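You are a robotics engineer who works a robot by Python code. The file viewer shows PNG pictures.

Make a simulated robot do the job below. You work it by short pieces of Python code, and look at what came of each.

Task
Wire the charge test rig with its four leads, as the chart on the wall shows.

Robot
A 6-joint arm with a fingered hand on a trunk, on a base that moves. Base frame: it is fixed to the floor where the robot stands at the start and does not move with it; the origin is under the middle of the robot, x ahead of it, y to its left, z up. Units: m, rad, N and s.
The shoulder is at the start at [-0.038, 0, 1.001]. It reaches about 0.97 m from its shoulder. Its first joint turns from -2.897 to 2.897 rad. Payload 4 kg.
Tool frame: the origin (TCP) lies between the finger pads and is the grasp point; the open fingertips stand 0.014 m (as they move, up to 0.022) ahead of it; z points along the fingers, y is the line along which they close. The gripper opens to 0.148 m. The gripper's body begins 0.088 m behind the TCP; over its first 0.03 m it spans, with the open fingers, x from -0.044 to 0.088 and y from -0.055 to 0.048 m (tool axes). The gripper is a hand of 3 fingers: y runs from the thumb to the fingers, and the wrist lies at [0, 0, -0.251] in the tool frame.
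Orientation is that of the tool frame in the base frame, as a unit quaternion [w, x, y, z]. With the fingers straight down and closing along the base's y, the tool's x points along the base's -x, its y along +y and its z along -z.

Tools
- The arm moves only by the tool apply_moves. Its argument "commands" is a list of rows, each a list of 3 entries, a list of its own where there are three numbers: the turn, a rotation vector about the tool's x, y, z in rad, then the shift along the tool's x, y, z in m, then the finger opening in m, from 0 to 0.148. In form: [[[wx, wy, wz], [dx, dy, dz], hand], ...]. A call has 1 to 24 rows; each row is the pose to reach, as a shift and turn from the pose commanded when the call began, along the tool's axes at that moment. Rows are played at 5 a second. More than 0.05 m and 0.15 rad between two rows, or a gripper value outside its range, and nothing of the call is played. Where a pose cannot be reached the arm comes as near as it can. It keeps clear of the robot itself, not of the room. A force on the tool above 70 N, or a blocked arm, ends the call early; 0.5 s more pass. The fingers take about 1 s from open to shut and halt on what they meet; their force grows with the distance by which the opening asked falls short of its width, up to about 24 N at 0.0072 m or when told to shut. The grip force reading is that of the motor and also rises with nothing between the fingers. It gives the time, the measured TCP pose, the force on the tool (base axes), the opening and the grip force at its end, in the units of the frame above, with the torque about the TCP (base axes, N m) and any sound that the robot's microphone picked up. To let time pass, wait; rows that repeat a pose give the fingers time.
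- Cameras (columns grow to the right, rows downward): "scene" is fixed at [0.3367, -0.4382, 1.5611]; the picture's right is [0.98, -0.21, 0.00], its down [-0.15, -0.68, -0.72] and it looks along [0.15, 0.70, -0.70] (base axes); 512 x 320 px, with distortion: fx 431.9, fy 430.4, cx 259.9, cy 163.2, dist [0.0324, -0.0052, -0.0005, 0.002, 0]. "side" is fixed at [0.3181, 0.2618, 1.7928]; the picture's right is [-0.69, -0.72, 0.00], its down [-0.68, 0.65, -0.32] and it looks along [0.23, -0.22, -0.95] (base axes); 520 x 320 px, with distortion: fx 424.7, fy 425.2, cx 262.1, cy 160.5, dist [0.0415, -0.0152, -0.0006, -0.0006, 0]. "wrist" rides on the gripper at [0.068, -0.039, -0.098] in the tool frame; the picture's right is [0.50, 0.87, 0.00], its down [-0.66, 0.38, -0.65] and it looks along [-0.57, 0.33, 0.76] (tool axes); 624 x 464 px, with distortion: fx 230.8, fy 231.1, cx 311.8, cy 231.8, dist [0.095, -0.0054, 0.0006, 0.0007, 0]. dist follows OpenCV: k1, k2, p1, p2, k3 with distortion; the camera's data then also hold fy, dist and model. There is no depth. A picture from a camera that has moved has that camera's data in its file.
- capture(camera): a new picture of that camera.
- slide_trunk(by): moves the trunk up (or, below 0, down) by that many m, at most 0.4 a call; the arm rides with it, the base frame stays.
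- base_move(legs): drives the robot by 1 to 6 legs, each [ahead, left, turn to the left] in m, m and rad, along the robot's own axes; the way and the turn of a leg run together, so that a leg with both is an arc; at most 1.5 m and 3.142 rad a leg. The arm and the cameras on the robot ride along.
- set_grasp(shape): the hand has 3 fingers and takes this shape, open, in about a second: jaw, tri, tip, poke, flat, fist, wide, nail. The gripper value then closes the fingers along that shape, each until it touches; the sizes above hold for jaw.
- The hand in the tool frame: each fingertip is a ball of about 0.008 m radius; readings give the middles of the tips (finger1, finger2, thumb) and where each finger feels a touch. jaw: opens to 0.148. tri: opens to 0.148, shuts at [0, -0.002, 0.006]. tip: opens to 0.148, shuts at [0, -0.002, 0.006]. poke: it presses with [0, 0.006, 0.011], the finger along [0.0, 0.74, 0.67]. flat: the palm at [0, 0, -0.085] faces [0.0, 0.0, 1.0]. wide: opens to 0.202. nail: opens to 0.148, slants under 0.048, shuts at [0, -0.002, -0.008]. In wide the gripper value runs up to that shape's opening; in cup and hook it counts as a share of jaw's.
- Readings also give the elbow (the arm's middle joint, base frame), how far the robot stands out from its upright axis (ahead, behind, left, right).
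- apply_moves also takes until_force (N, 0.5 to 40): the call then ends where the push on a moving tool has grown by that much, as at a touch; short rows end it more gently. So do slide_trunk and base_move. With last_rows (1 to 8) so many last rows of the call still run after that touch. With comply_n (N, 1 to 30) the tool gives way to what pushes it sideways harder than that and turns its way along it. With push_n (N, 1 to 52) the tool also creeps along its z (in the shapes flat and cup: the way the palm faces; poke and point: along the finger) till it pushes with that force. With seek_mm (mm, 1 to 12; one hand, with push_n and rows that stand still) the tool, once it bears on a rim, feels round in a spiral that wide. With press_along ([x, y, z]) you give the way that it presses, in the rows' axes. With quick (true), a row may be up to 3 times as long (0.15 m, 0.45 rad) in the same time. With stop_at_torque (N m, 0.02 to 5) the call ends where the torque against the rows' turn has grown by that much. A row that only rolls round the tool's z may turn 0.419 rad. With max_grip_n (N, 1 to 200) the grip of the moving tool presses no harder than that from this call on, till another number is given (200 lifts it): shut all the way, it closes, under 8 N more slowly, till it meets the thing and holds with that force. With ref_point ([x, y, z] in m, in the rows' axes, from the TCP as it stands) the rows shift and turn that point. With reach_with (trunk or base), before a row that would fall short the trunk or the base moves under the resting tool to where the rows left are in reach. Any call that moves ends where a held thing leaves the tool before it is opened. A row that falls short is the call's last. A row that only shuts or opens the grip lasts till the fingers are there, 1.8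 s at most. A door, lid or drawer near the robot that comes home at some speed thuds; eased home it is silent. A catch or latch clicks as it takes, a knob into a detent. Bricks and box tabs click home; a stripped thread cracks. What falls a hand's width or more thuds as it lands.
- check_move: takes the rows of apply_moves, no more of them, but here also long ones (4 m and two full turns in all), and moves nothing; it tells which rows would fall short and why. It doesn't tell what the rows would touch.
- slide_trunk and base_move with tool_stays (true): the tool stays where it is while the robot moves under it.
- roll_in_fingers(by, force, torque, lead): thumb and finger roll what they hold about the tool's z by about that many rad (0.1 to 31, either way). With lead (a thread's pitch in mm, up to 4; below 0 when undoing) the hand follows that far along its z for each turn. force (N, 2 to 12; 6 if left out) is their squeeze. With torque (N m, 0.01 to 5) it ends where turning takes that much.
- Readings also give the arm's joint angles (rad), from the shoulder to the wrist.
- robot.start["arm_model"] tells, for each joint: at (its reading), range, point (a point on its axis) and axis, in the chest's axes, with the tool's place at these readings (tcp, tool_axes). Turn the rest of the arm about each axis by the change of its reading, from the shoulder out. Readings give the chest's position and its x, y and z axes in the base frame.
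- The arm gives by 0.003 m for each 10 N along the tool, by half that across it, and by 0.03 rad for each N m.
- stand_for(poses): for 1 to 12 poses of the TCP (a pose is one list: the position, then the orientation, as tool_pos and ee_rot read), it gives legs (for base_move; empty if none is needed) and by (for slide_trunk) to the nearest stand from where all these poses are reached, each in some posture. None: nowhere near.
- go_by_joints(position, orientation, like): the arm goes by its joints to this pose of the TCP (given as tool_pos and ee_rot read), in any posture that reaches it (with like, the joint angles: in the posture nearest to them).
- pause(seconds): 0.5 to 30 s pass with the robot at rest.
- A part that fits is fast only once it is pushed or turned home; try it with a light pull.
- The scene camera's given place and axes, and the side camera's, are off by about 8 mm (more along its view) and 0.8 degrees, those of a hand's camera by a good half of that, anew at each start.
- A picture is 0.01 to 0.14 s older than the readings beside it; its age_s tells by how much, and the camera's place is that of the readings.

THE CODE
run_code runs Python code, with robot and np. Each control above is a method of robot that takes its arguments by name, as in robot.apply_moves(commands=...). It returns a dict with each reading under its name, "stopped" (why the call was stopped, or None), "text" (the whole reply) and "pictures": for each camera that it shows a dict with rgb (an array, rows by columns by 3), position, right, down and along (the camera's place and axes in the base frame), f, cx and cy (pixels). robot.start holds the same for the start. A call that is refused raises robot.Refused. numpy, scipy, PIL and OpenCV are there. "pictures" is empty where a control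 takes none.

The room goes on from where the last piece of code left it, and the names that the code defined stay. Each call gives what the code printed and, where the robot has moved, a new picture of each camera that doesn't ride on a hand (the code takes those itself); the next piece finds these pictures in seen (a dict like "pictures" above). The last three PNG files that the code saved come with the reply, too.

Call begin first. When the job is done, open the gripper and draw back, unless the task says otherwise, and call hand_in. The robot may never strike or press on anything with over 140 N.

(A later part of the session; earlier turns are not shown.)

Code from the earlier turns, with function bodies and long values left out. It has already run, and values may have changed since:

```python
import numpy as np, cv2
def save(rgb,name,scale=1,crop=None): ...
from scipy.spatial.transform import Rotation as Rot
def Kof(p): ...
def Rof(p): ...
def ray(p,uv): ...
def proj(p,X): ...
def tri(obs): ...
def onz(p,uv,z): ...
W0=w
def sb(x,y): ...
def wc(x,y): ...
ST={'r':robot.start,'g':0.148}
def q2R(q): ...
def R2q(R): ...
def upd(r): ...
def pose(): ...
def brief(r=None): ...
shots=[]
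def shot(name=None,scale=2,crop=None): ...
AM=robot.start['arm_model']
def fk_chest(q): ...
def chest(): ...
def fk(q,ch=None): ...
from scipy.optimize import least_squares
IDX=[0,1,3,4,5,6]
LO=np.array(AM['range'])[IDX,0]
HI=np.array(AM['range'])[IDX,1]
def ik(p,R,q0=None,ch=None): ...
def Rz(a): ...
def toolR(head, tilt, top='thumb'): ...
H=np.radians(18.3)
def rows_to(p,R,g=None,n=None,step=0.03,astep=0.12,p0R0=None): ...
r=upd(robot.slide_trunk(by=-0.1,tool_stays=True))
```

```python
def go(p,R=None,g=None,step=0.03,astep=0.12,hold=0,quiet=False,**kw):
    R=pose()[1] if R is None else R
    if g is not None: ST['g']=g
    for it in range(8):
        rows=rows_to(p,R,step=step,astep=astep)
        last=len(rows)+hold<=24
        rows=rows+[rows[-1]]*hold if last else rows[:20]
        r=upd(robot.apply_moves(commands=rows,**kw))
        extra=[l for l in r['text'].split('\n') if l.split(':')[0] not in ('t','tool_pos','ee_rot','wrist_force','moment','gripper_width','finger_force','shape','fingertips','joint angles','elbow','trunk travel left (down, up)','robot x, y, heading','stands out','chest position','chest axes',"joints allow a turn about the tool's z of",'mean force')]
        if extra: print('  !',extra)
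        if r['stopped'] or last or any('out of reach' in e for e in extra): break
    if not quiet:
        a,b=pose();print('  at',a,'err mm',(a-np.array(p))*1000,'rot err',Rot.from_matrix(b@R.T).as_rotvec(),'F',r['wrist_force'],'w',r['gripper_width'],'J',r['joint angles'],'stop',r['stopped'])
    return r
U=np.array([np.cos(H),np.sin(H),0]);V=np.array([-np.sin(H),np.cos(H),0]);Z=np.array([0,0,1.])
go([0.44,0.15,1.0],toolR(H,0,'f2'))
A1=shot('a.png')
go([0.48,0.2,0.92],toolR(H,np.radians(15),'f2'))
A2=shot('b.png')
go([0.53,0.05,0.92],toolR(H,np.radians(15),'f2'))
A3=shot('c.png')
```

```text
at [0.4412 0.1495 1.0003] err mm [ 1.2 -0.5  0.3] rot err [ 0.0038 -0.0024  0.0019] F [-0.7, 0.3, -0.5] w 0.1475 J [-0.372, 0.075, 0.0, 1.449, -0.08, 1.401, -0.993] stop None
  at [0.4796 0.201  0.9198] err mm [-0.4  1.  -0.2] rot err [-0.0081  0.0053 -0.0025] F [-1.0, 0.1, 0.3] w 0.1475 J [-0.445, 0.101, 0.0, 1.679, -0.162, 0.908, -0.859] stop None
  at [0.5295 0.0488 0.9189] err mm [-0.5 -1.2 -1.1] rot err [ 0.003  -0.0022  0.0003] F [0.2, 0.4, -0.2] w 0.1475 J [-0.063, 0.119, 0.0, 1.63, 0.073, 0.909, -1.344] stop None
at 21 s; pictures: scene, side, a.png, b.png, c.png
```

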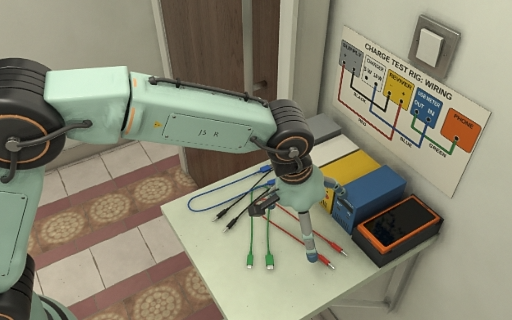

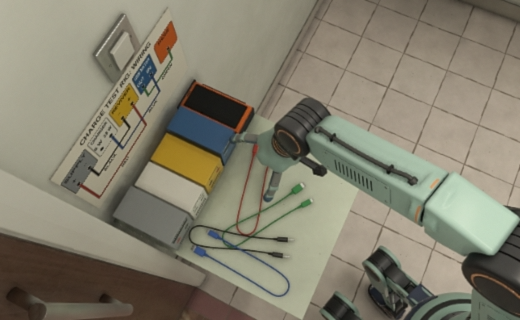

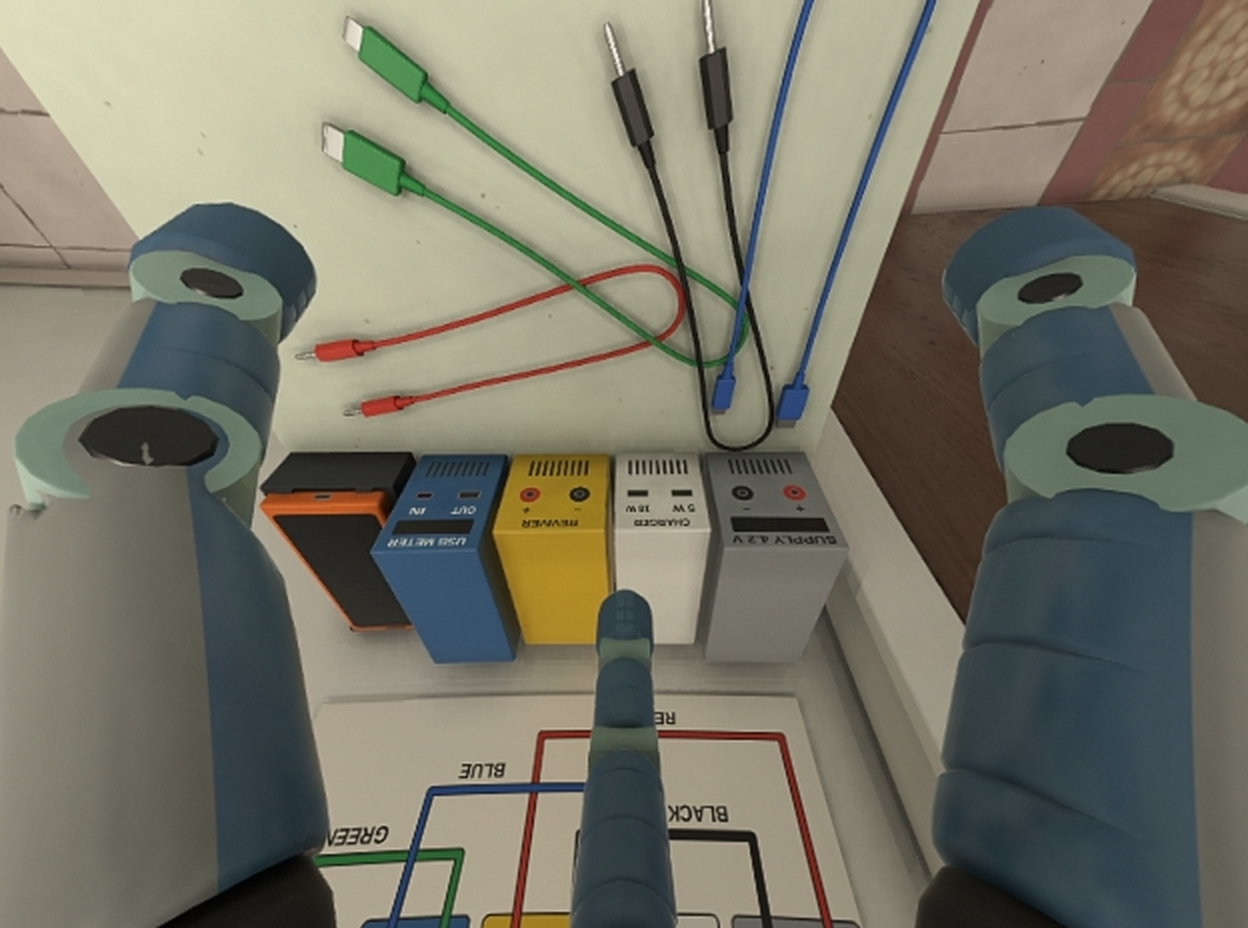

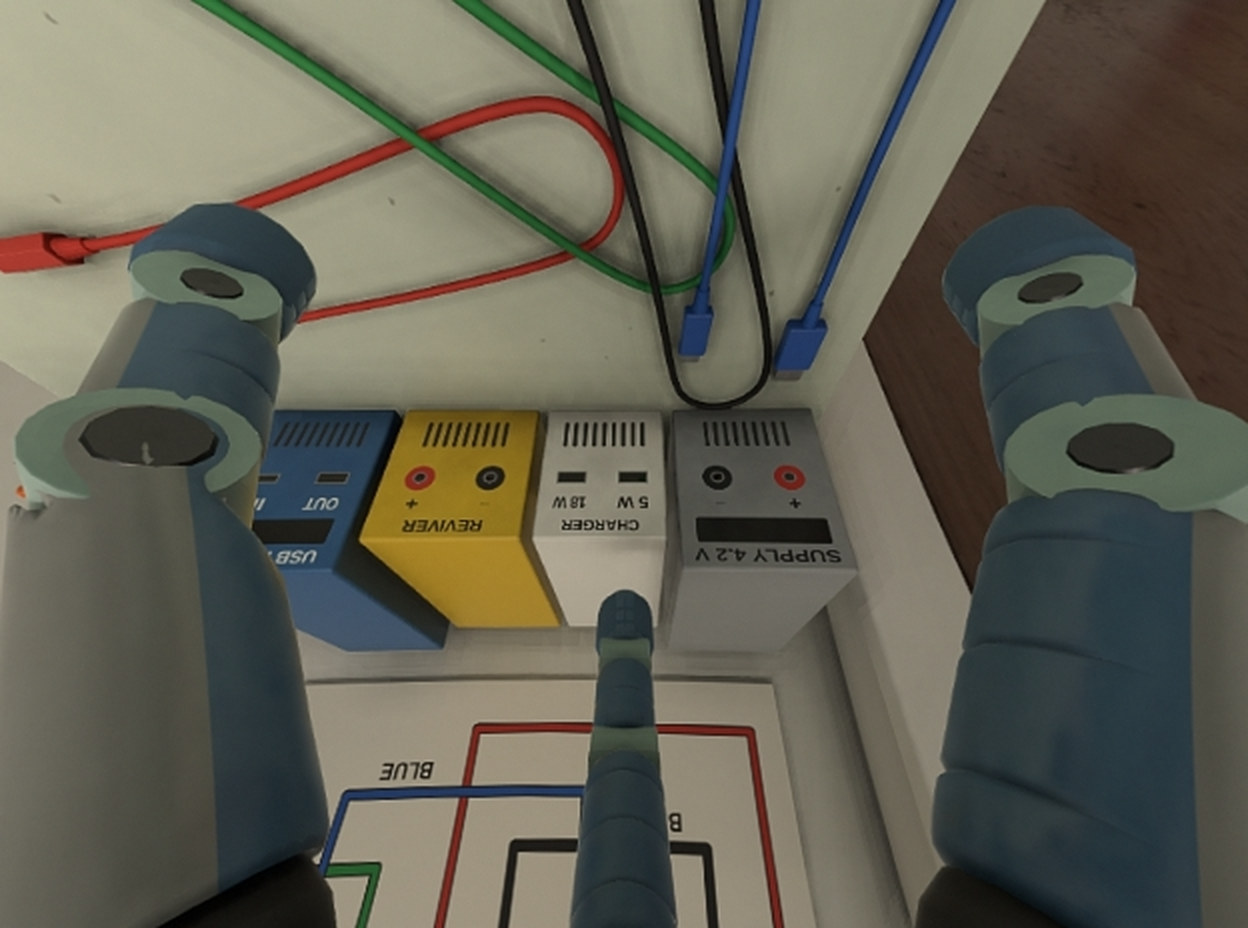

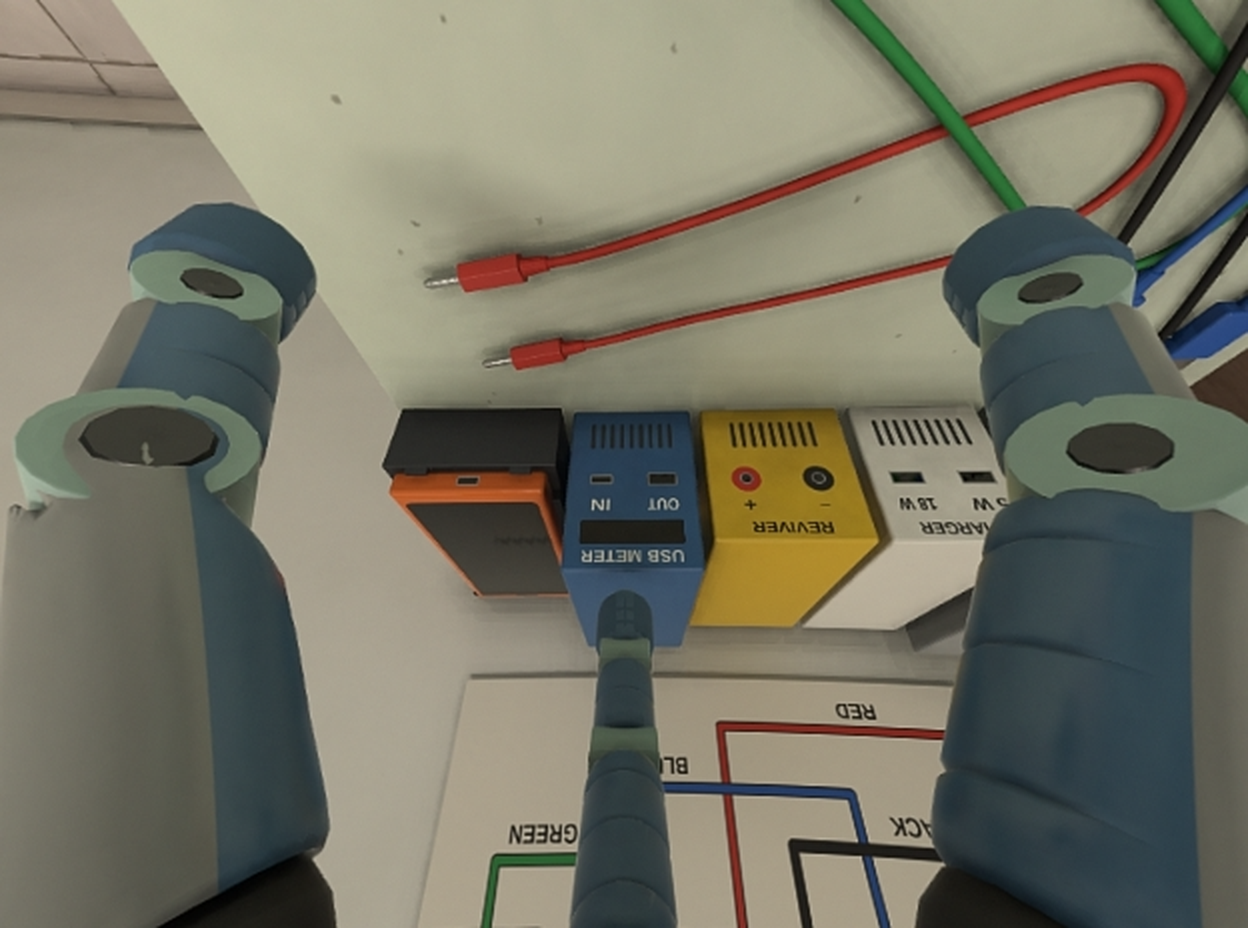

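```python
cp,cR=chest();print(cp)
for dx,dy,dz in [(0,0,0),(-0.1,0,0),(-0.1,0,-0.06),(-0.15,0,-0.06),(-0.05,-0.1,-0.06),(0,0,-0.06)]:
    print('shift',dx,dy,dz)
    for tilt in [30,45,55]:
        R=toolR(H,np.radians(tilt),'f1');out=[]
        for p in [(0.53,0.3,0.865),(0.56,0.2,0.865),(0.585,0.13,0.865),(0.64,-0.03,0.865)]:
            q,e=ik(np.array(p),R,q0=[0,.3,0,1.5,0,.8,1],ch=(cp+[dx,dy,dz],cR)); out.append((round(q[4],2),round(q[5],2),round(q[6],2),round(e,3)))
        print('  ',tilt,[tuple(map(float,o)) for o in out])
print(ST['r']['text'])
```

```text
[-0.0554  0.0003  0.9295]
shift 0 0 0
   30 [(-0.49, 0.52, 1.65, 0.0), (-0.21, 0.45, 1.23, 0.0), (0.05, 0.45, 0.87, 0.0), (0.44, 0.62, 0.3, 0.0)]
   45 [(-1.48, 0.29, 2.63, 0.0), (-1.54, 0.08, 2.56, 0.0), (1.28, 0.08, -0.36, 0.0), (1.21, 0.41, -0.47, 0.0)]
   55 [(0.85, -0.41, 0.29, 0.0), (0.23, -0.31, 0.78, 0.0), (-0.37, -0.3, 1.28, 0.0), (1.86, 0.47, -1.12, 0.0)]
shift -0.1 0 0
   30 [(-0.29, 0.65, 1.37, 0.0), (-0.08, 0.61, 1.06, 0.0), (0.08, 0.64, 0.83, 0.0), (0.32, 0.84, 0.46, 0.0)]
   45 [(-0.88, 0.25, 1.95, 0.0), (-0.15, 0.16, 1.12, 0.0), (0.51, 0.21, 0.4, 0.0), (0.83, 0.48, -0.04, 0.0)]
   55 [(0.97, -0.25, 0.1, 0.0), (0.03, -0.15, 0.95, 0.0), (-0.87, -0.18, 1.78, 0.0), (1.49, 0.42, -0.7, 0.0)]
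shift -0.1 0 -0.06
   30 [(-0.26, 0.79, 1.32, 0.0), (-0.07, 0.75, 1.05, 0.0), (0.06, 0.78, 0.85, 0.0), (0.29, 0.99, 0.52, 0.0)]
   45 [(-0.61, 0.37, 1.67, 0.0), (-0.1, 0.3, 1.08, 0.0), (0.3, 0.34, 0.62, 0.0), (0.68, 0.59, 0.13, 0.0)]
   55 [(-1.57, 0.21, 2.63, 0.0), (1.12, -0.01, -0.14, 0.0), (1.4, 0.14, -0.49, 0.0), (1.22, 0.45, -0.4, 0.0)]
shift -0.15 0 -0.06
   30 [(-0.2, 0.91, 1.23, 0.0), (-0.04, 0.88, 1.01, 0.0), (0.07, 0.93, 0.84, 0.0), (0.24, 1.27, 0.62, 0.008)]
   45 [(-0.42, 0.43, 1.46, 0.0), (-0.02, 0.39, 0.98, 0.0), (0.26, 0.44, 0.66, 0.0), (0.55, 0.69, 0.29, 0.0)]
   55 [(-1.14, 0.19, 2.17, 0.0), (0.17, 0.08, 0.79, 0.0), (0.91, 0.18, 0.01, 0.0), (1.0, 0.49, -0.15, 0.0)]
shift -0.05 -0.1 -0.06
   30 [(-0.42, 0.85, 1.58, 0.0), (-0.28, 0.75, 1.37, 0.0), (-0.15, 0.73, 1.16, 0.0), (0.17, 0.79, 0.69, 0.0)]
   45 [(-0.89, 0.51, 2.05, 0.0), (-0.69, 0.35, 1.77, 0.0), (-0.34, 0.28, 1.35, 0.0), (0.55, 0.39, 0.31, 0.0)]
   55 [(-1.52, 0.42, 2.67, 0.0), (-1.69, 0.24, 2.76, 0.0), (1.21, -0.09, -0.2, 0.0), (1.43, 0.25, -0.56, 0.0)]
shift 0 0 -0.06
   30 [(-0.41, 0.66, 1.55, 0.0), (-0.17, 0.6, 1.19, 0.0), (0.03, 0.6, 0.9, 0.0), (0.37, 0.76, 0.38, 0.0)]
   45 [(-1.04, 0.35, 2.18, 0.0), (-0.51, 0.19, 1.53, 0.0), (0.36, 0.19, 0.57, 0.0), (0.94, 0.48, -0.17, 0.0)]
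   55 [(1.23, -0.35, -0.1, 0.0), (0.55, -0.16, 0.46, 0.0), (-0.72, -0.15, 1.64, 0.0), (1.56, 0.46, -0.8, 0.0)]
t: 20.7
tool_pos: [0.5295, 0.0488, 0.9189]
ee_rot: [0.12, 0.101, 0.986, 0.055]
wrist_force: [0.2, 0.4, -0.2]
moment: [0.0, 0.01, 0.03]
gripper_width: 0.1475
finger_force: 0.1
shape: jaw
fingertips: [[0.0706, 0.0415, 0.006], [-0.071, 0.0409, 0.0056], [-0.0001, -0.0818, 0.0063]]
joint angles: [-0.063, 0.119, 0.0, 1.63, 0.073, 0.909, -1.344]
elbow: [0.1354, 0.0049, 1.2595]
joints allow a turn about the tool's z of: [4.363, -1.571]
trunk travel left (down, up): [-0.075, 0.242]
robot x, y, heading: [-0.0018, -0.0012, 0.005]
stands out: [0.619, 0.316, 0.348, 0.26]
chest position: [-0.0554, 0.0003, 0.9295]
chest axes: [[0.9741, 0.0, -0.2262], [0.0, 1.0, -0.0001], [0.2262, 0.0001, 0.9741]]
at 21 s; pictures: none, as the robot has not moved
```

```python
go([0.45,0.0,1.03],toolR(H,0,'f2'))
go([0.40,-0.1,1.05],toolR(H,0,'f1'))
go([0.35,-0.25,1.05],toolR(H+np.radians(-20),0,'cam'))
B1=shot('a.png')
```

```text
at [ 0.4494 -0.0013  1.0292] err mm [-0.6 -1.3 -0.8] rot err [ 0.      0.     -0.0001] F [0.4, -0.6, 1.3] w 0.1475 J [0.002, 0.021, 0.0, 1.419, 0.0, 1.473, -1.367] stop None
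  at [ 0.4011 -0.098   1.0508] err mm [1.1 2.  0.8] rot err [ 0.0053 -0.002   0.0002] F [-0.6, 0.5, -0.2] w 0.1475 J [0.293, -0.077, 0.0, 1.497, 0.072, 1.499, 0.438] stop None
  at [ 0.3494 -0.2508  1.0492] err mm [-0.6 -0.8 -0.8] rot err [ 0.0036  0.0052 -0.0017] F [-0.1, -0.6, 1.1] w 0.1475 J [0.728, 0.003, 0.0, 1.445, 0.15, 1.525, 1.401] stop None
at 29 s; pictures: scene, side, a.png
```

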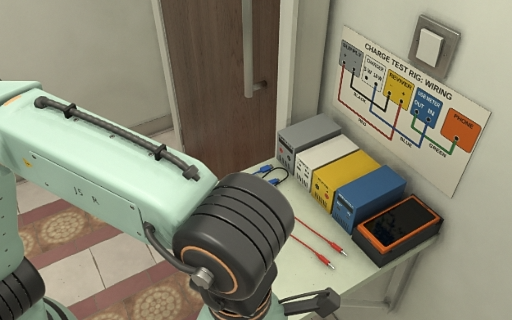

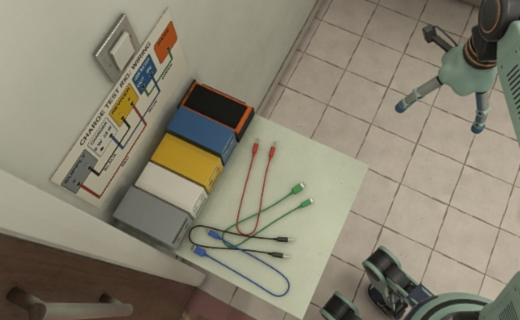

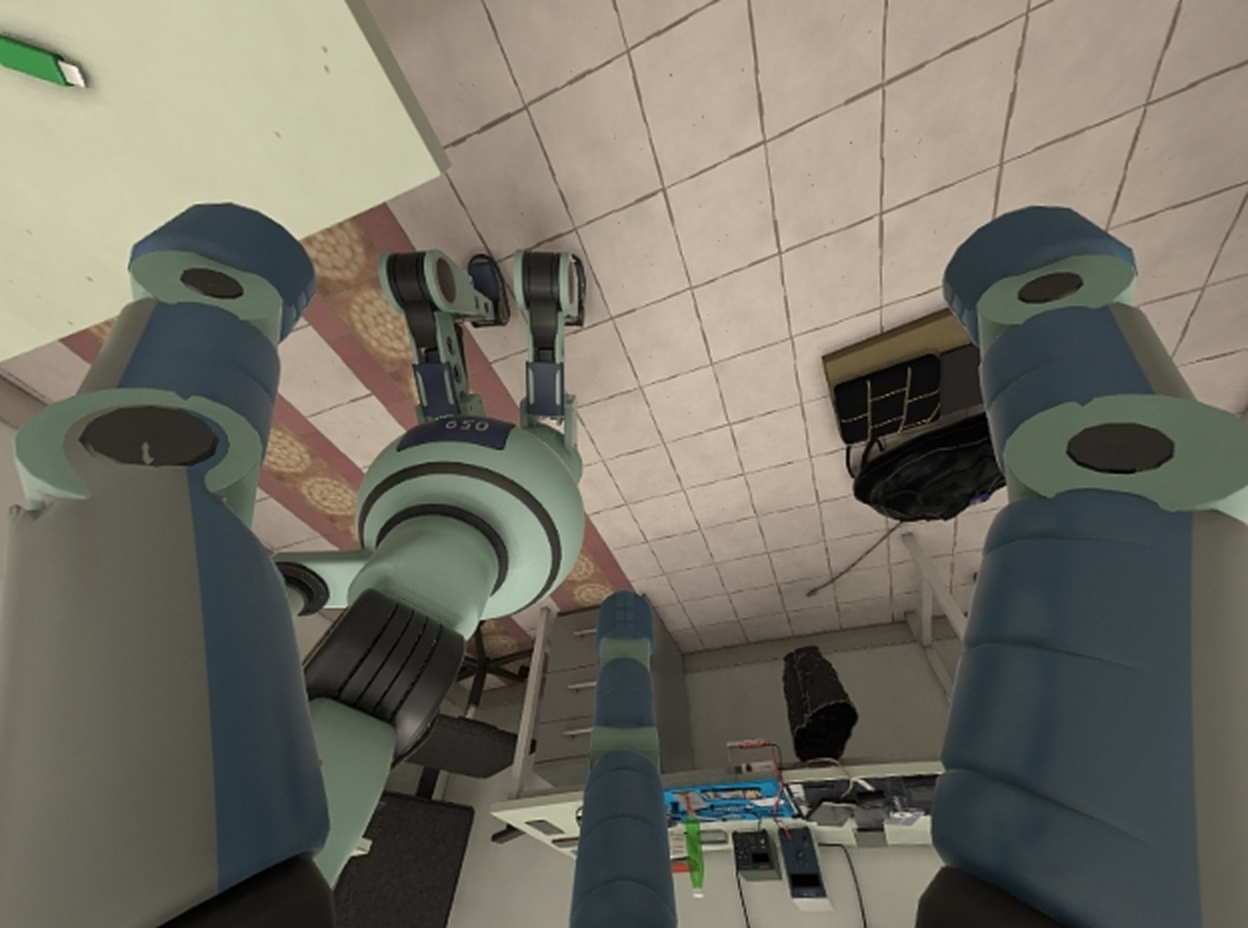

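```python
go([0.42,0.05,1.02],toolR(H,np.radians(10),'f1'))
r=upd(robot.base_move(legs=[[-0.1,0,0]])); print(r['text'])
r=upd(robot.slide_trunk(by=-0.06,tool_stays=True)); print(r['text'])
```

```text
at [0.42   0.0493 1.019 ] err mm [ 0.  -0.7 -1. ] rot err [-0.0065 -0.0014  0.0029] F [0.2, 0.3, 0.5] w 0.1475 J [-0.117, -0.166, 0.0, 1.698, 0.005, 1.21, 0.834] stop None
t: 33.0
tool_pos: [0.3196, 0.0509, 1.018]
ee_rot: [0.011, 0.908, 0.409, 0.089]
wrist_force: [-0.5, 0.4, 0.5]
moment: [0.01, 0.04, -0.02]
gripper_width: 0.1475
finger_force: 0.0
shape: jaw
fingertips: [[0.0706, 0.0415, 0.006], [-0.071, 0.0409, 0.0056], [-0.0001, -0.0818, 0.0063]]
joint angles: [-0.117, -0.168, 0.0, 1.702, 0.005, 1.206, 0.834]
elbow: [-0.0658, -0.0048, 1.2952]
trunk travel left (down, up): [-0.076, 0.241]
robot x, y, heading: [-0.0991, 0.0013, -0.002]
stands out: [0.509, 0.317, 0.348, 0.26]
chest position: [-0.1569, -0.0001, 0.9289]
chest axes: [[0.9742, 0.0, -0.2259], [0.0, 1.0, 0.0], [0.2259, 0.0, 0.9742]]
t: 34.5
tool_pos: [0.3193, 0.0503, 1.0194]
ee_rot: [0.011, 0.908, 0.409, 0.089]
wrist_force: [-0.3, -0.3, -0.2]
moment: [0.01, 0.0, 0.01]
gripper_width: 0.1475
finger_force: 0.0
shape: jaw
fingertips: [[0.0706, 0.0415, 0.006], [-0.071, 0.0409, 0.0056], [-0.0001, -0.0818, 0.0063]]
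joint angles: [-0.131, -0.22, 0.0, 1.569, -0.002, 1.374, 0.85]
elbow: [-0.0663, -0.0049, 1.2372]
trunk travel left (down, up): [-0.016, 0.301]
robot x, y, heading: [-0.0996, 0.0013, -0.002]
stands out: [0.51, 0.309, 0.348, 0.26]
chest position: [-0.1439, 0.0004, 0.8702]
chest axes: [[0.97, 0.0, -0.2431], [0.0, 1.0, 0.0], [0.2431, 0.0, 0.97]]
at 34 s; pictures: scene, side
```

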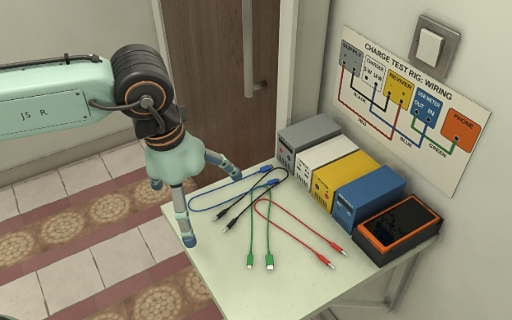

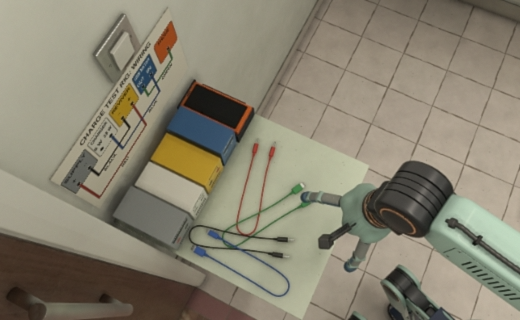

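```python
def uvz(p): 
    p=np.array(p);return np.stack([p@U,p@V,p[...,2]],-1)
def W(u,v,z): return u*U+v*V+z*Z
print(uvz([[0.5472,0.3055,0.8594],[0.6039,0.1347,0.8655],[0.2432,0.2266,0.8144]]))
# finger joint places from the wrist picture
def tool_ray(p,uv,tp,tR):
    o,d=ray(p,uv);return tR.T@(o-tp),tR.T@d
e1=np.array([np.cos(np.pi/6),np.sin(np.pi/6),0]);n1=np.array([0.5,-np.cos(np.pi/6),0])
tp0,tR0=np.array(robot.start['tool_pos']),q2R(robot.start['ee_rot'])
for nm,uv in [('open d',(1046,288)),('open m',(1116,447)),('nail d',(753,408)),('nail m',(945,456))]:
    o,d=tool_ray(W0,wc(*uv),tp0,tR0);X=o+d*(0.009-o@n1)/(d@n1);print(nm,X@e1,X[2])
save(shots[0]['rgb'],'c.png',2)
CAL=[]
for (u,v,z,hd,tl,top) in [(0.50,0.03,0.97,0,0,'f1'),(0.52,0.05,0.95,0,30,'f1'),(0.52,-0.08,0.95,0,30,'f1'),(0.5,-0.1,0.93,10,15,2*np.pi/3+np.pi/3),(0.5,-0.1,0.92,0,20,'f2'),(0.5,0.07,0.92,0,20,'f2')]:
    go(W(u,v,z),toolR(H+np.radians(hd),np.radians(tl),top));CAL.append(shot())
def sheet(ps,name,cols=2,scale=1):
    ims=[p['rgb'] if isinstance(p,dict) else p for p in ps]
    while len(ims)%cols: ims.append(np.zeros_like(ims[0]))
    save(np.vstack([np.hstack(ims[i:i+cols]) for i in range(0,len(ims),cols)]),name,scale)
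sheet(CAL,'a.png')
```

```text
[[ 0.6155  0.1182  0.8594]
 [ 0.6157 -0.0617  0.8655]
 [ 0.3021  0.1388  0.8144]]
open d 0.0808436328523118 -0.022306866759824573
open m 0.06925983338765257 -0.054483549568725094
nail d 0.03500584512325952 -0.020448598999689607
nail m 0.055874417200313595 -0.048021007178787545
  at [0.4654 0.186  0.9702] err mm [0.107 0.521 0.2  ] rot err [-0.0063 -0.0006  0.0002] F [0.3, -0.6, 0.4] w 0.1475 J [-0.374, 0.492, 0.0, 0.656, -0.094, 1.763, 1.073] stop None
  at [0.4788 0.2099 0.9483] err mm [ 0.7984 -0.8474 -1.7   ] rot err [ 0.005   0.0034 -0.0039] F [0.3, -0.7, 0.7] w 0.1475 J [-0.414, 0.105, 0.0, 1.459, -0.168, 0.834, 1.189] stop None
  at [0.5198 0.088  0.9499] err mm [ 0.9794  0.678  -0.1   ] rot err [-0.0006 -0.0016 -0.0003] F [-0.4, -0.2, 0.0] w 0.1475 J [-0.112, 0.124, 0.0, 1.403, 0.108, 0.86, 0.778] stop None
  at [0.5045 0.062  0.9315] err mm [-1.612  -0.0537  1.5   ] rot err [0.0039 0.0037 0.0067] F [0.9, 0.6, 0.1] w 0.1475 J [-0.061, 0.267, 0.0, 1.159, 0.106, 1.237, -0.464] stop None
  at [0.5066 0.0612 0.9189] err mm [ 0.488  -0.8537 -1.1   ] rot err [-0.0063 -0.0083 -0.0049] F [-0.5, 0.7, 0.0] w 0.1475 J [-0.08, 0.194, 0.0, 1.332, 0.063, 1.026, -1.312] stop None
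  at [0.4519 0.224  0.9226] err mm [-0.8333  0.544   2.6   ] rot err [ 0.0006  0.005  -0.0008] F [-0.6, -1.1, 0.6] w 0.1475 J [-0.459, 0.169, 0.0, 1.389, -0.169, 1.023, -0.873] stop None
at 46 s; pictures: scene, side, c.png, a.png
```

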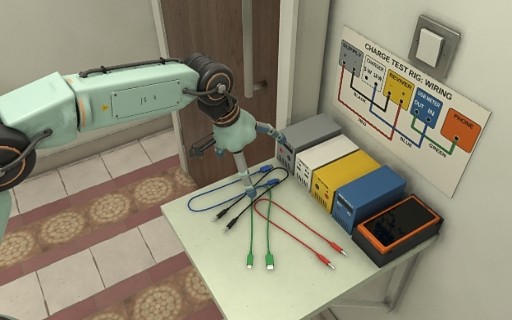

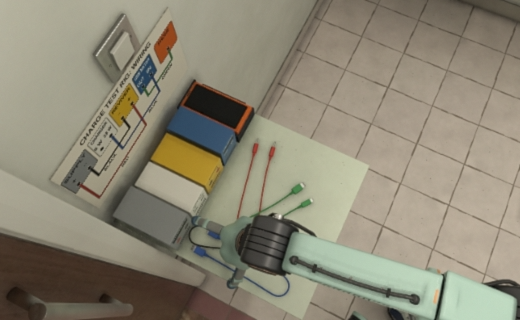

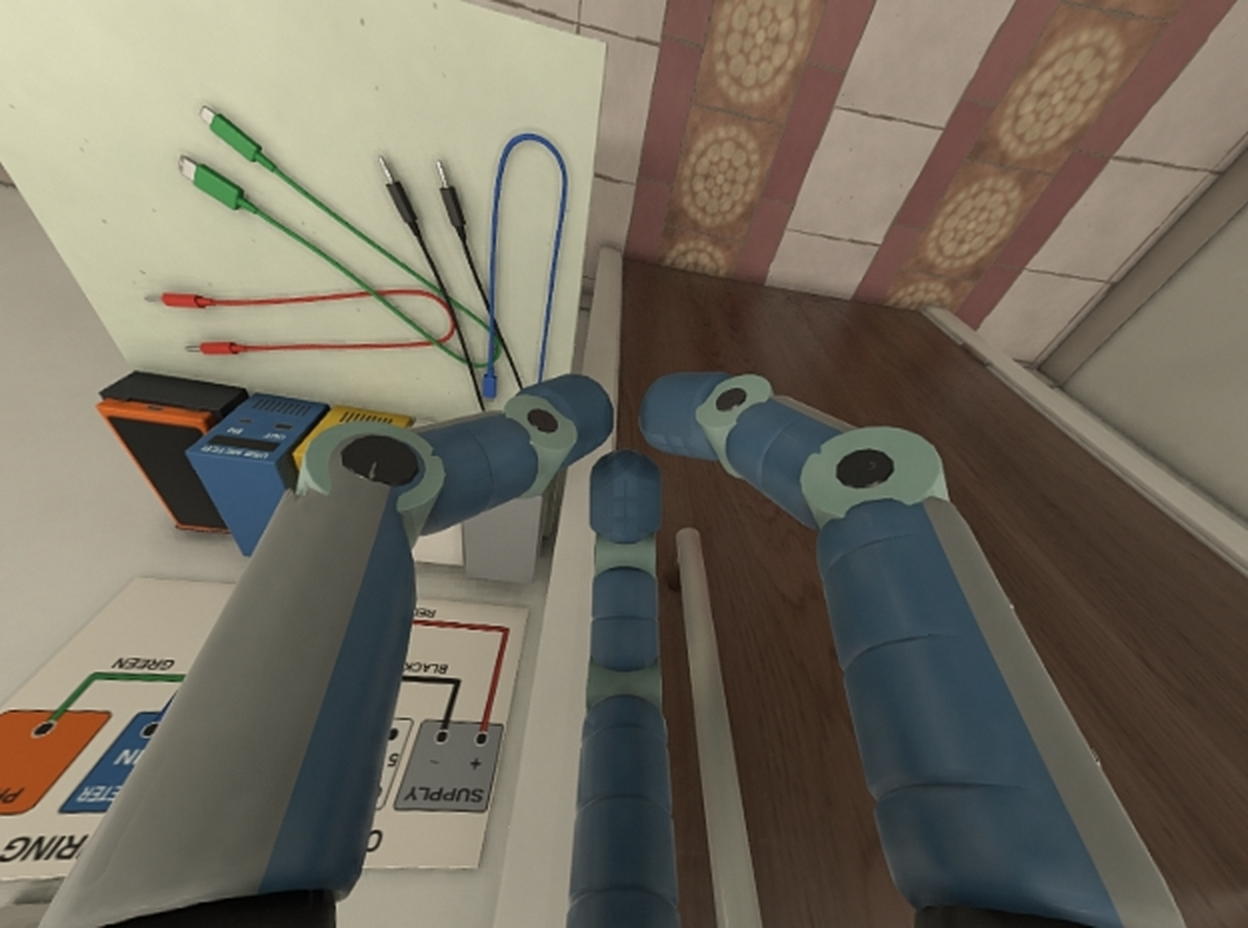

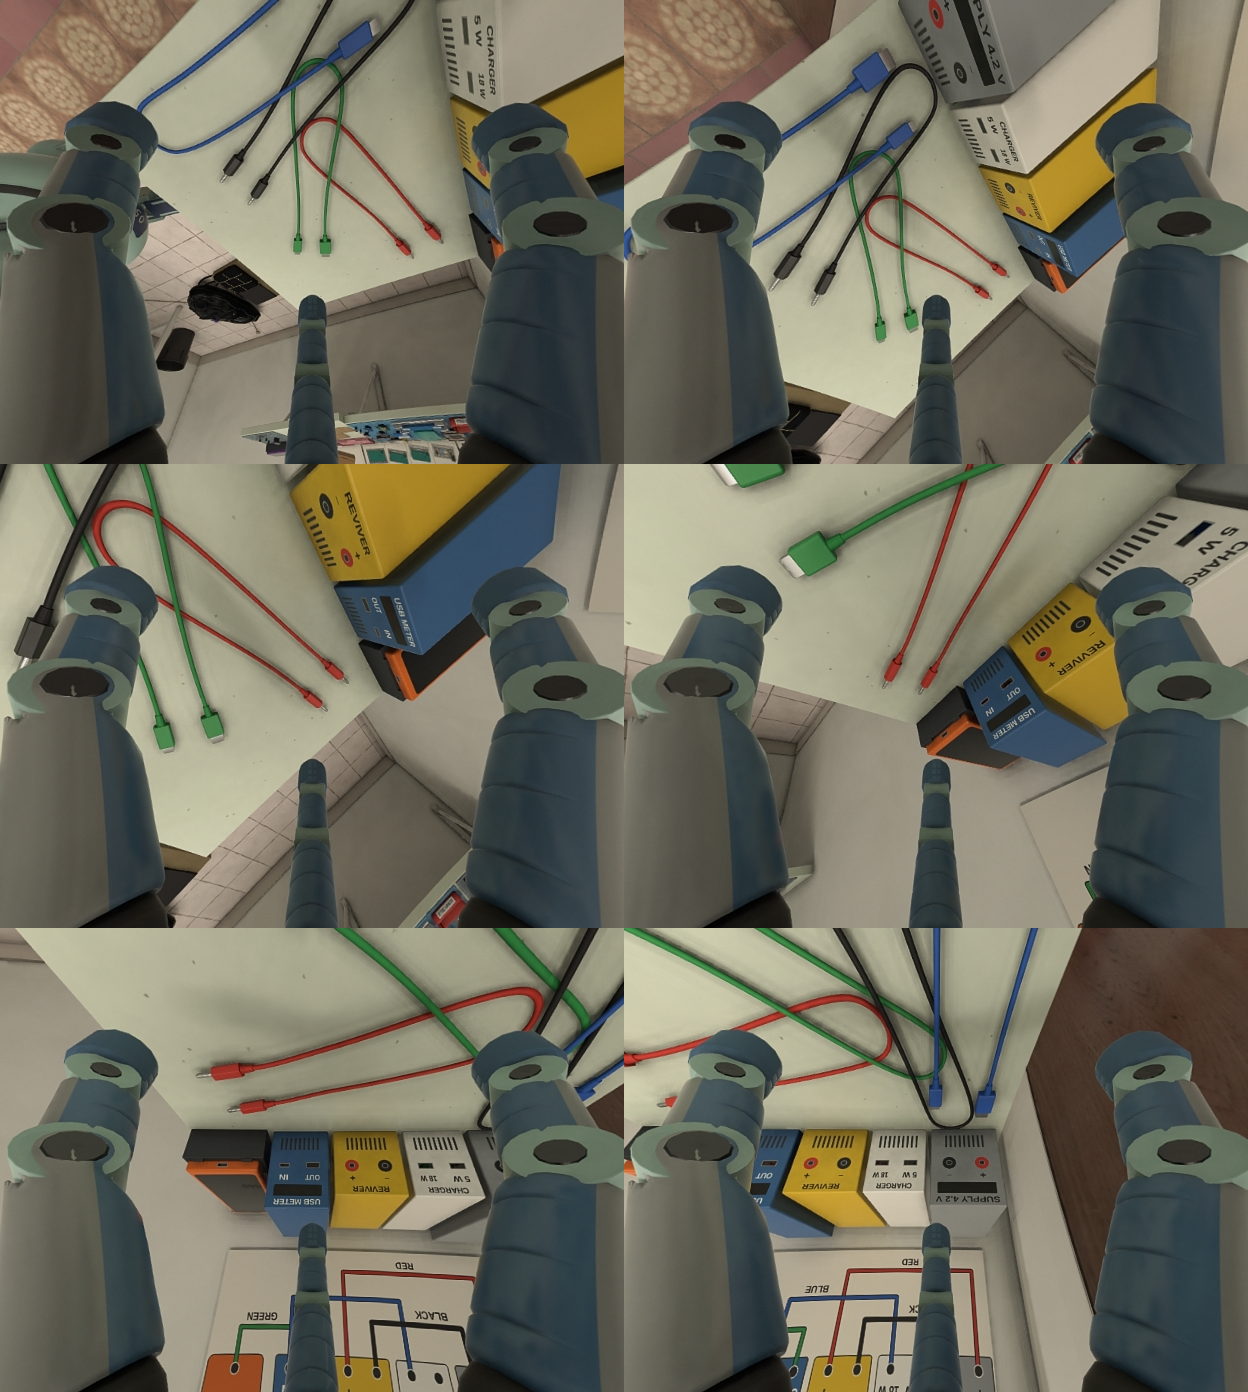

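```python
CAMN=np.array([0.068,-0.039,-0.098])
ALL=[A1,A2,A3]+CAL
# nominal camera in tool frame
Rs=[Rot.from_matrix(p['tR'].T@Rof(p)) for p in ALL]; RC0=Rot.concatenate(Rs).mean().as_matrix()
tc=np.array([p['tR'].T@(p['position']-p['tp']) for p in ALL]);print(tc.mean(0),tc.std(0));print(RC0.T)
TC0=tc.mean(0)
CX=np.zeros(6)
def cal(p,x=None):
    x=CX if x is None else x
    Rt=Rof(p)@RC0.T
    q=dict(p);q['position']=np.array(p['position'])+Rt@x[:3]
    R=Rt@Rot.from_rotvec(x[3:6]).as_matrix()@RC0
    q['right'],q['down'],q['along']=R[:,0],R[:,1],R[:,2];q['tR']=Rt
    return q
def rect(p,O,ex,ey,w,h,res):
    xs=(np.arange(w)-(w-1)/2)*res;ys=(np.arange(h)-(h-1)/2)*res
    X=O+xs[None,:,None]*ex+ys[:,None,None]*ey
    c=(X.reshape(-1,3)-p['position'])@Rof(p)
    x=c[:,0]/c[:,2];y=c[:,1]/c[:,2];r2=x*x+y*y;k1,k2,p1,p2,k3=p['dist']
    f=1+k1*r2+k2*r2*r2
    xd=x*f+2*p1*x*y+p2*(r2+2*x*x);yd=y*f+p1*(r2+2*y*y)+2*p2*x*y
    mx=(p['f']*xd+p['cx']);my=(p['fy']*yd+p['cy']);bad=(c[:,2]<0.01)|(r2>6);mx[bad]=-99
    return cv2.remap(p['rgb'],mx.reshape(h,w).astype('f4'),my.reshape(h,w).astype('f4'),cv2.INTER_CUBIC)
ims=[rect(cal(p),W(0.6155,-0.04,0.866),-V,-Z,1300,200,0.0003) for p in ALL]
sheet(ims,'a.png',cols=1)
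```

```text
[ 0.0673 -0.0395 -0.0973] [0.0004 0.0009 0.0006]
[[ 0.5003  0.8659 -0.0004]
 [-0.6554  0.3784 -0.6536]
 [-0.5658  0.3272  0.7568]]
at 46 s; pictures: a.png
```

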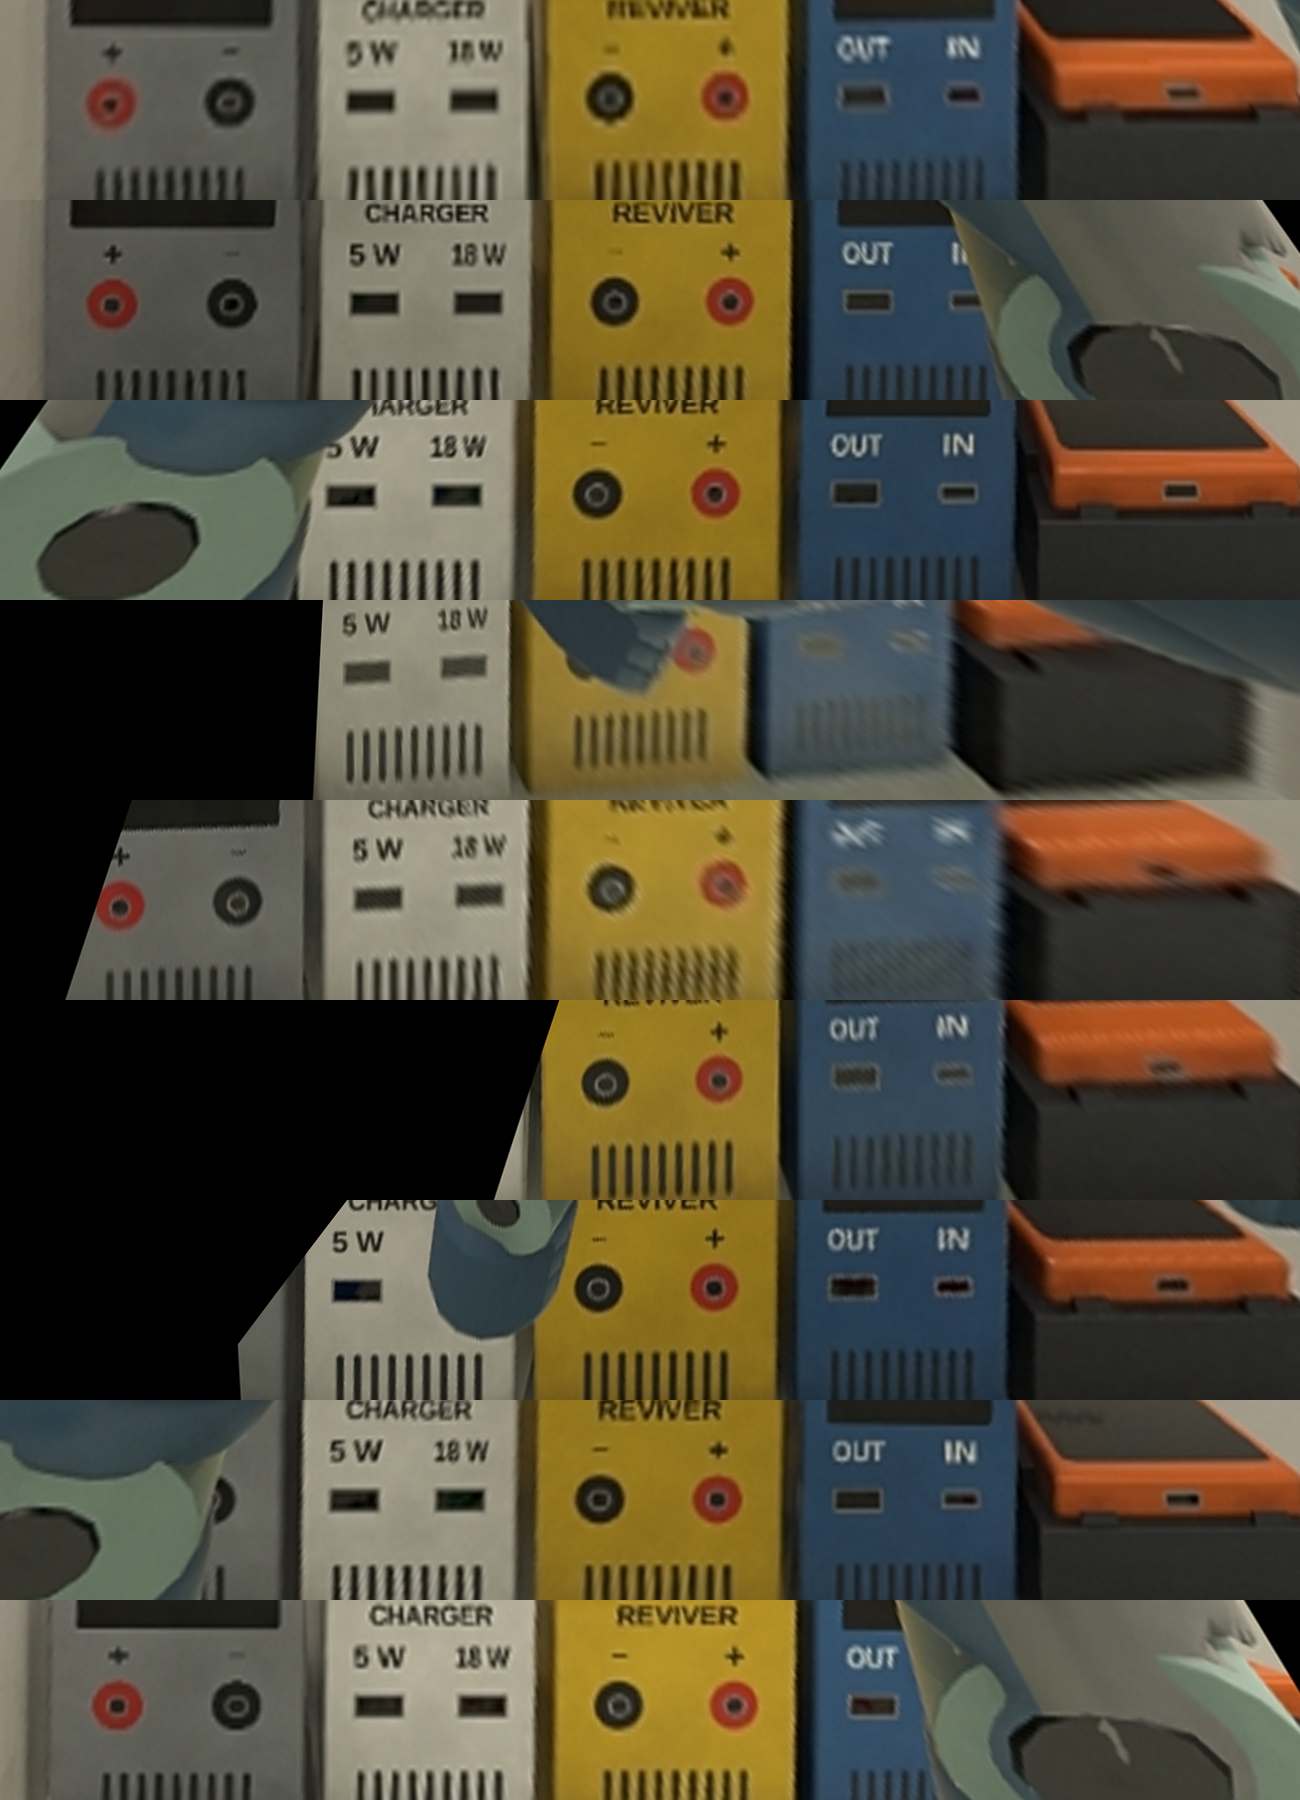

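```python
man=[{'S+':(110,104),'S-':(229,102),'5W':(370,101),'18W':(474,100),'R-':(610,98),'R+':(725,97),'OUT':(864,96),'IN':(964,94),'PH':(1183,92)},
{'S+':(111,104),'S-':(231,104),'5W':(374,103),'18W':(478,103),'R-':(614,102),'R+':(730,102),'OUT':(869,101)},
{'5W':(351,96),'18W':(456,95),'R-':(597,94),'R+':(716,93),'OUT':(856,93),'IN':(958,92),'PH':(1181,91)},
{'5W':(367,71),'18W':(464,66),'R+':(692,50)},
{'S+':(120,106),'S-':(237,102),'5W':(378,98),'18W':(479,94),'R-':(611,88),'R+':(722,86)},
{'R-':(605,83),'R+':(719,80),'OUT':(855,77),'IN':(953,74),'PH':(1166,68)},
{'5W':(357,90),'R-':(598,88),'R+':(714,88),'OUT':(853,87),'IN':(954,86),'PH':(1173,84)},
{'5W':(354,100),'18W':(460,100),'R-':(599,100),'R+':(717,99),'OUT':(858,99),'IN':(960,99),'PH':(1183,99)},
{'S+':(117,106),'S-':(236,106),'5W':(379,106),'18W':(483,106),'R-':(618,106),'R+':(734,106),'OUT':(872,106)}]
def symcenter(im,c,hw,hh,rng=4):
    f=im.astype('f4');f=np.concatenate([f],2)
    def cost(x):
        a=cv2.getRectSubPix(f,(2*hw+1,2*hh+1),(float(x[0]),float(x[1])))
        return float(((a-a[::-1,::-1])**2).mean())
    best=min(((cost((c[0]+i,c[1]+j)),c[0]+i,c[1]+j) for i in range(-rng,rng+1) for j in range(-rng,rng+1)))
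    best=min(((cost((best[1]+i,best[2]+j)),best[1]+i,best[2]+j) for i in np.arange(-1,1.01,.2) for j in np.arange(-1,1.01,.2)))
    return np.array(best[1:])
HW={'S+':(30,30),'S-':(30,30),'R+':(30,30),'R-':(30,30),'5W':(32,18),'18W':(32,18),'OUT':(32,18),'IN':(26,14),'PH':(24,11)}
OBS=[]
for i,m in enumerate(man):
    for k,c in m.items():
        cc=symcenter(ims[i],c,*HW[k],rng=2) if not(i==3 and k=='R+') and not (i==4 and k=='S+') else np.array(c)
        X=W(0.6155,-0.04,0.866)-V*(cc[0]-649.5)*0.0003-Z*(cc[1]-99.5)*0.0003
        OBS.append((i,k,proj(cal(ALL[i],np.zeros(6)),X)[0]))
names=list(HW)
def BA(views,OBS,usetool=False,sp=0.0004,sr=0.001):
    n=len(views);names=sorted({o[1] for o in OBS})
    X0=np.array([tri([(views[i],uv) for i,kk,uv in OBS if kk==k])[0] for k in names])
    def cam(i,x):
        p=dict(views[i]);d=x[6+6*i:12+6*i]
        if usetool: p['position']=p['tp']+Rof(p)@RC0.T@TC0
        q=cal(p,x[:6]);q['position']=q['position']+d[:3];R=Rot.from_rotvec(d[3:]).as_matrix()@Rof(q)
        q['right'],q['down'],q['along']=R.T;return q
    def f(x):
        X=x[6+6*n:].reshape(-1,3);cs=[cam(i,x) for i in range(n)]
        res=[(proj(cs[i],X[names.index(k)])[0]-uv)/0.15 for i,k,uv in OBS]
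        d=x[6:6+6*n].reshape(n,6)
        return np.r_[np.concatenate(res),(d[:,:3]/sp).ravel(),(d[:,3:]/sr).ravel(),x[:3]/0.004,x[3:6]/0.008]
    s=least_squares(f,np.r_[np.zeros(6+6*n),X0.ravel()],x_scale=0.001,loss='soft_l1')
    cov=np.linalg.inv(s.jac.T@s.jac);sd=np.sqrt(np.diag(cov))
    print('cost',s.cost,'cam',s.x[:6],'sd',sd[:6]);print('view deltas mm/mrad\n',np.round(s.x[6:6+6*n].reshape(n,6)*1000,2))
    X=s.x[6+6*n:].reshape(-1,3)
    for k,a,b in zip(names,X,sd[6+6*n:].reshape(-1,3)): print(k,uvz(a),b)
    return s.x[:6],dict(zip(names,X))
a=BA(ALL,OBS);b=BA(ALL,OBS,True)
```

```text
cost 15.891428849314291 cam [-0.0031  0.0018  0.0073  0.007  -0.0062 -0.004 ] sd [0.0005 0.0004 0.0011 0.0015 0.0021 0.0023]
view deltas mm/mrad
 [[-0.05  0.13 -0.32 -0.    0.41  0.14]
 [-0.42 -0.04  0.27  0.05 -0.03 -0.4 ]
 [-0.07 -0.38 -0.48  0.99  1.23 -1.  ]
 [ 0.09 -0.35  0.21 -0.44 -0.23 -0.3 ]
 [ 0.09  0.05  0.13  0.19 -0.14  0.22]
 [-0.2   0.49 -0.11  0.04  0.17  0.49]
 [ 0.26 -0.12 -0.4  -0.63 -0.    0.21]
 [ 0.08  0.    0.4  -0.02 -0.53  0.04]
 [ 0.13  0.22  0.14 -0.47 -0.55  0.54]]
18W [0.6137 0.0116 0.8643] [0.0004 0.0003 0.001 ]
5W [0.6129 0.0416 0.8643] [0.0004 0.0003 0.001 ]
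IN [ 0.6174 -0.1337  0.8641] [0.0006 0.0004 0.001 ]
OUT [ 0.6168 -0.1036  0.864 ] [0.0006 0.0004 0.001 ]
PH [ 0.6189 -0.1998  0.864 ] [0.0008 0.0005 0.0011]
R+ [ 0.6159 -0.0625  0.8641] [0.0005 0.0003 0.001 ]
R- [ 0.6151 -0.0284  0.8642] [0.0005 0.0003 0.001 ]
S+ [0.6111 0.1164 0.8645] [0.0005 0.0005 0.0011]
S- [0.6121 0.0825 0.8643] [0.0005 0.0004 0.0011]
cost 16.040947853642866 cam [-0.0031  0.0019  0.006   0.0055 -0.0033 -0.0012] sd [0.0005 0.0004 0.0011 0.0015 0.002  0.0023]
view deltas mm/mrad
 [[-0.11  0.29 -0.01  0.17  0.1   0.5 ]
 [-0.28 -0.62 -0.2  -0.31  0.43 -0.92]
 [-0.05 -0.24 -0.45  1.19  1.16 -0.9 ]
 [ 0.1  -0.52 -0.02 -0.23 -0.06 -0.3 ]
 [-0.03  0.17  0.22  0.3  -0.06  0.19]
 [-0.29  0.39  0.05  0.01  0.12  0.31]
 [ 0.44 -0.15 -0.12 -0.68 -0.3   0.28]
 [ 0.04  0.09  0.3   0.08 -0.4   0.09]
 [ 0.24  0.3   0.14 -0.36 -0.61  0.5 ]]
18W [0.6127 0.0122 0.866 ] [0.0005 0.0004 0.001 ]
5W [0.6119 0.0421 0.8662] [0.0005 0.0004 0.0011]
IN [ 0.6163 -0.1327  0.8652] [0.0007 0.0004 0.0011]
OUT [ 0.6156 -0.1027  0.8653] [0.0006 0.0004 0.0011]
PH [ 0.6177 -0.1987  0.8648] [0.0008 0.0005 0.0011]
R+ [ 0.6148 -0.0617  0.8656] [0.0005 0.0003 0.001 ]
R- [ 0.614  -0.0277  0.8658] [0.0005 0.0003 0.001 ]
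S+ [0.6101 0.1166 0.8668] [0.0006 0.0005 0.0011]
S- [0.6112 0.0829 0.8664] [0.0005 0.0005 0.0011]
at 46 s; pictures: none, as the robot has not moved
```

```python
CX=(a[0]+b[0])/2
SOCK={k:(a[1][k]+b[1][k])/2 for k in a[1]}
A=np.array(list(SOCK.values()));d=np.linalg.svd(A[:,:2]-A[:,:2].mean(0))[2][0];d=d*np.sign(d[1])
H=np.arctan2(-d[0],d[1]);print(np.degrees(H))
U=np.array([np.cos(H),np.sin(H),0]);V=np.array([-np.sin(H),np.cos(H),0])
for k in SOCK: print(k,uvz(SOCK[k]))
def top(p,c,w,h,res,z=0.823): return rect(cal(p),W(c[0],c[1],z),-V,-U,w,h,res)
sheet([top(p,(0.47,-0.05),700,560,0.0006) for p in [A1,A3,CAL[1],CAL[2],CAL[3],CAL[4]]],'a.png')
```

```text
19.70416075303271
18W [ 0.6133 -0.0032  0.8651]
5W [0.6132 0.0268 0.8652]
IN [ 0.6134 -0.1483  0.8646]
OUT [ 0.6135 -0.1182  0.8646]
PH [ 0.6132 -0.2144  0.8644]
R+ [ 0.6137 -0.0771  0.8648]
R- [ 0.6137 -0.0431  0.865 ]
S+ [0.6133 0.1015 0.8656]
S- [0.6135 0.0677 0.8654]
at 46 s; pictures: a.png
```

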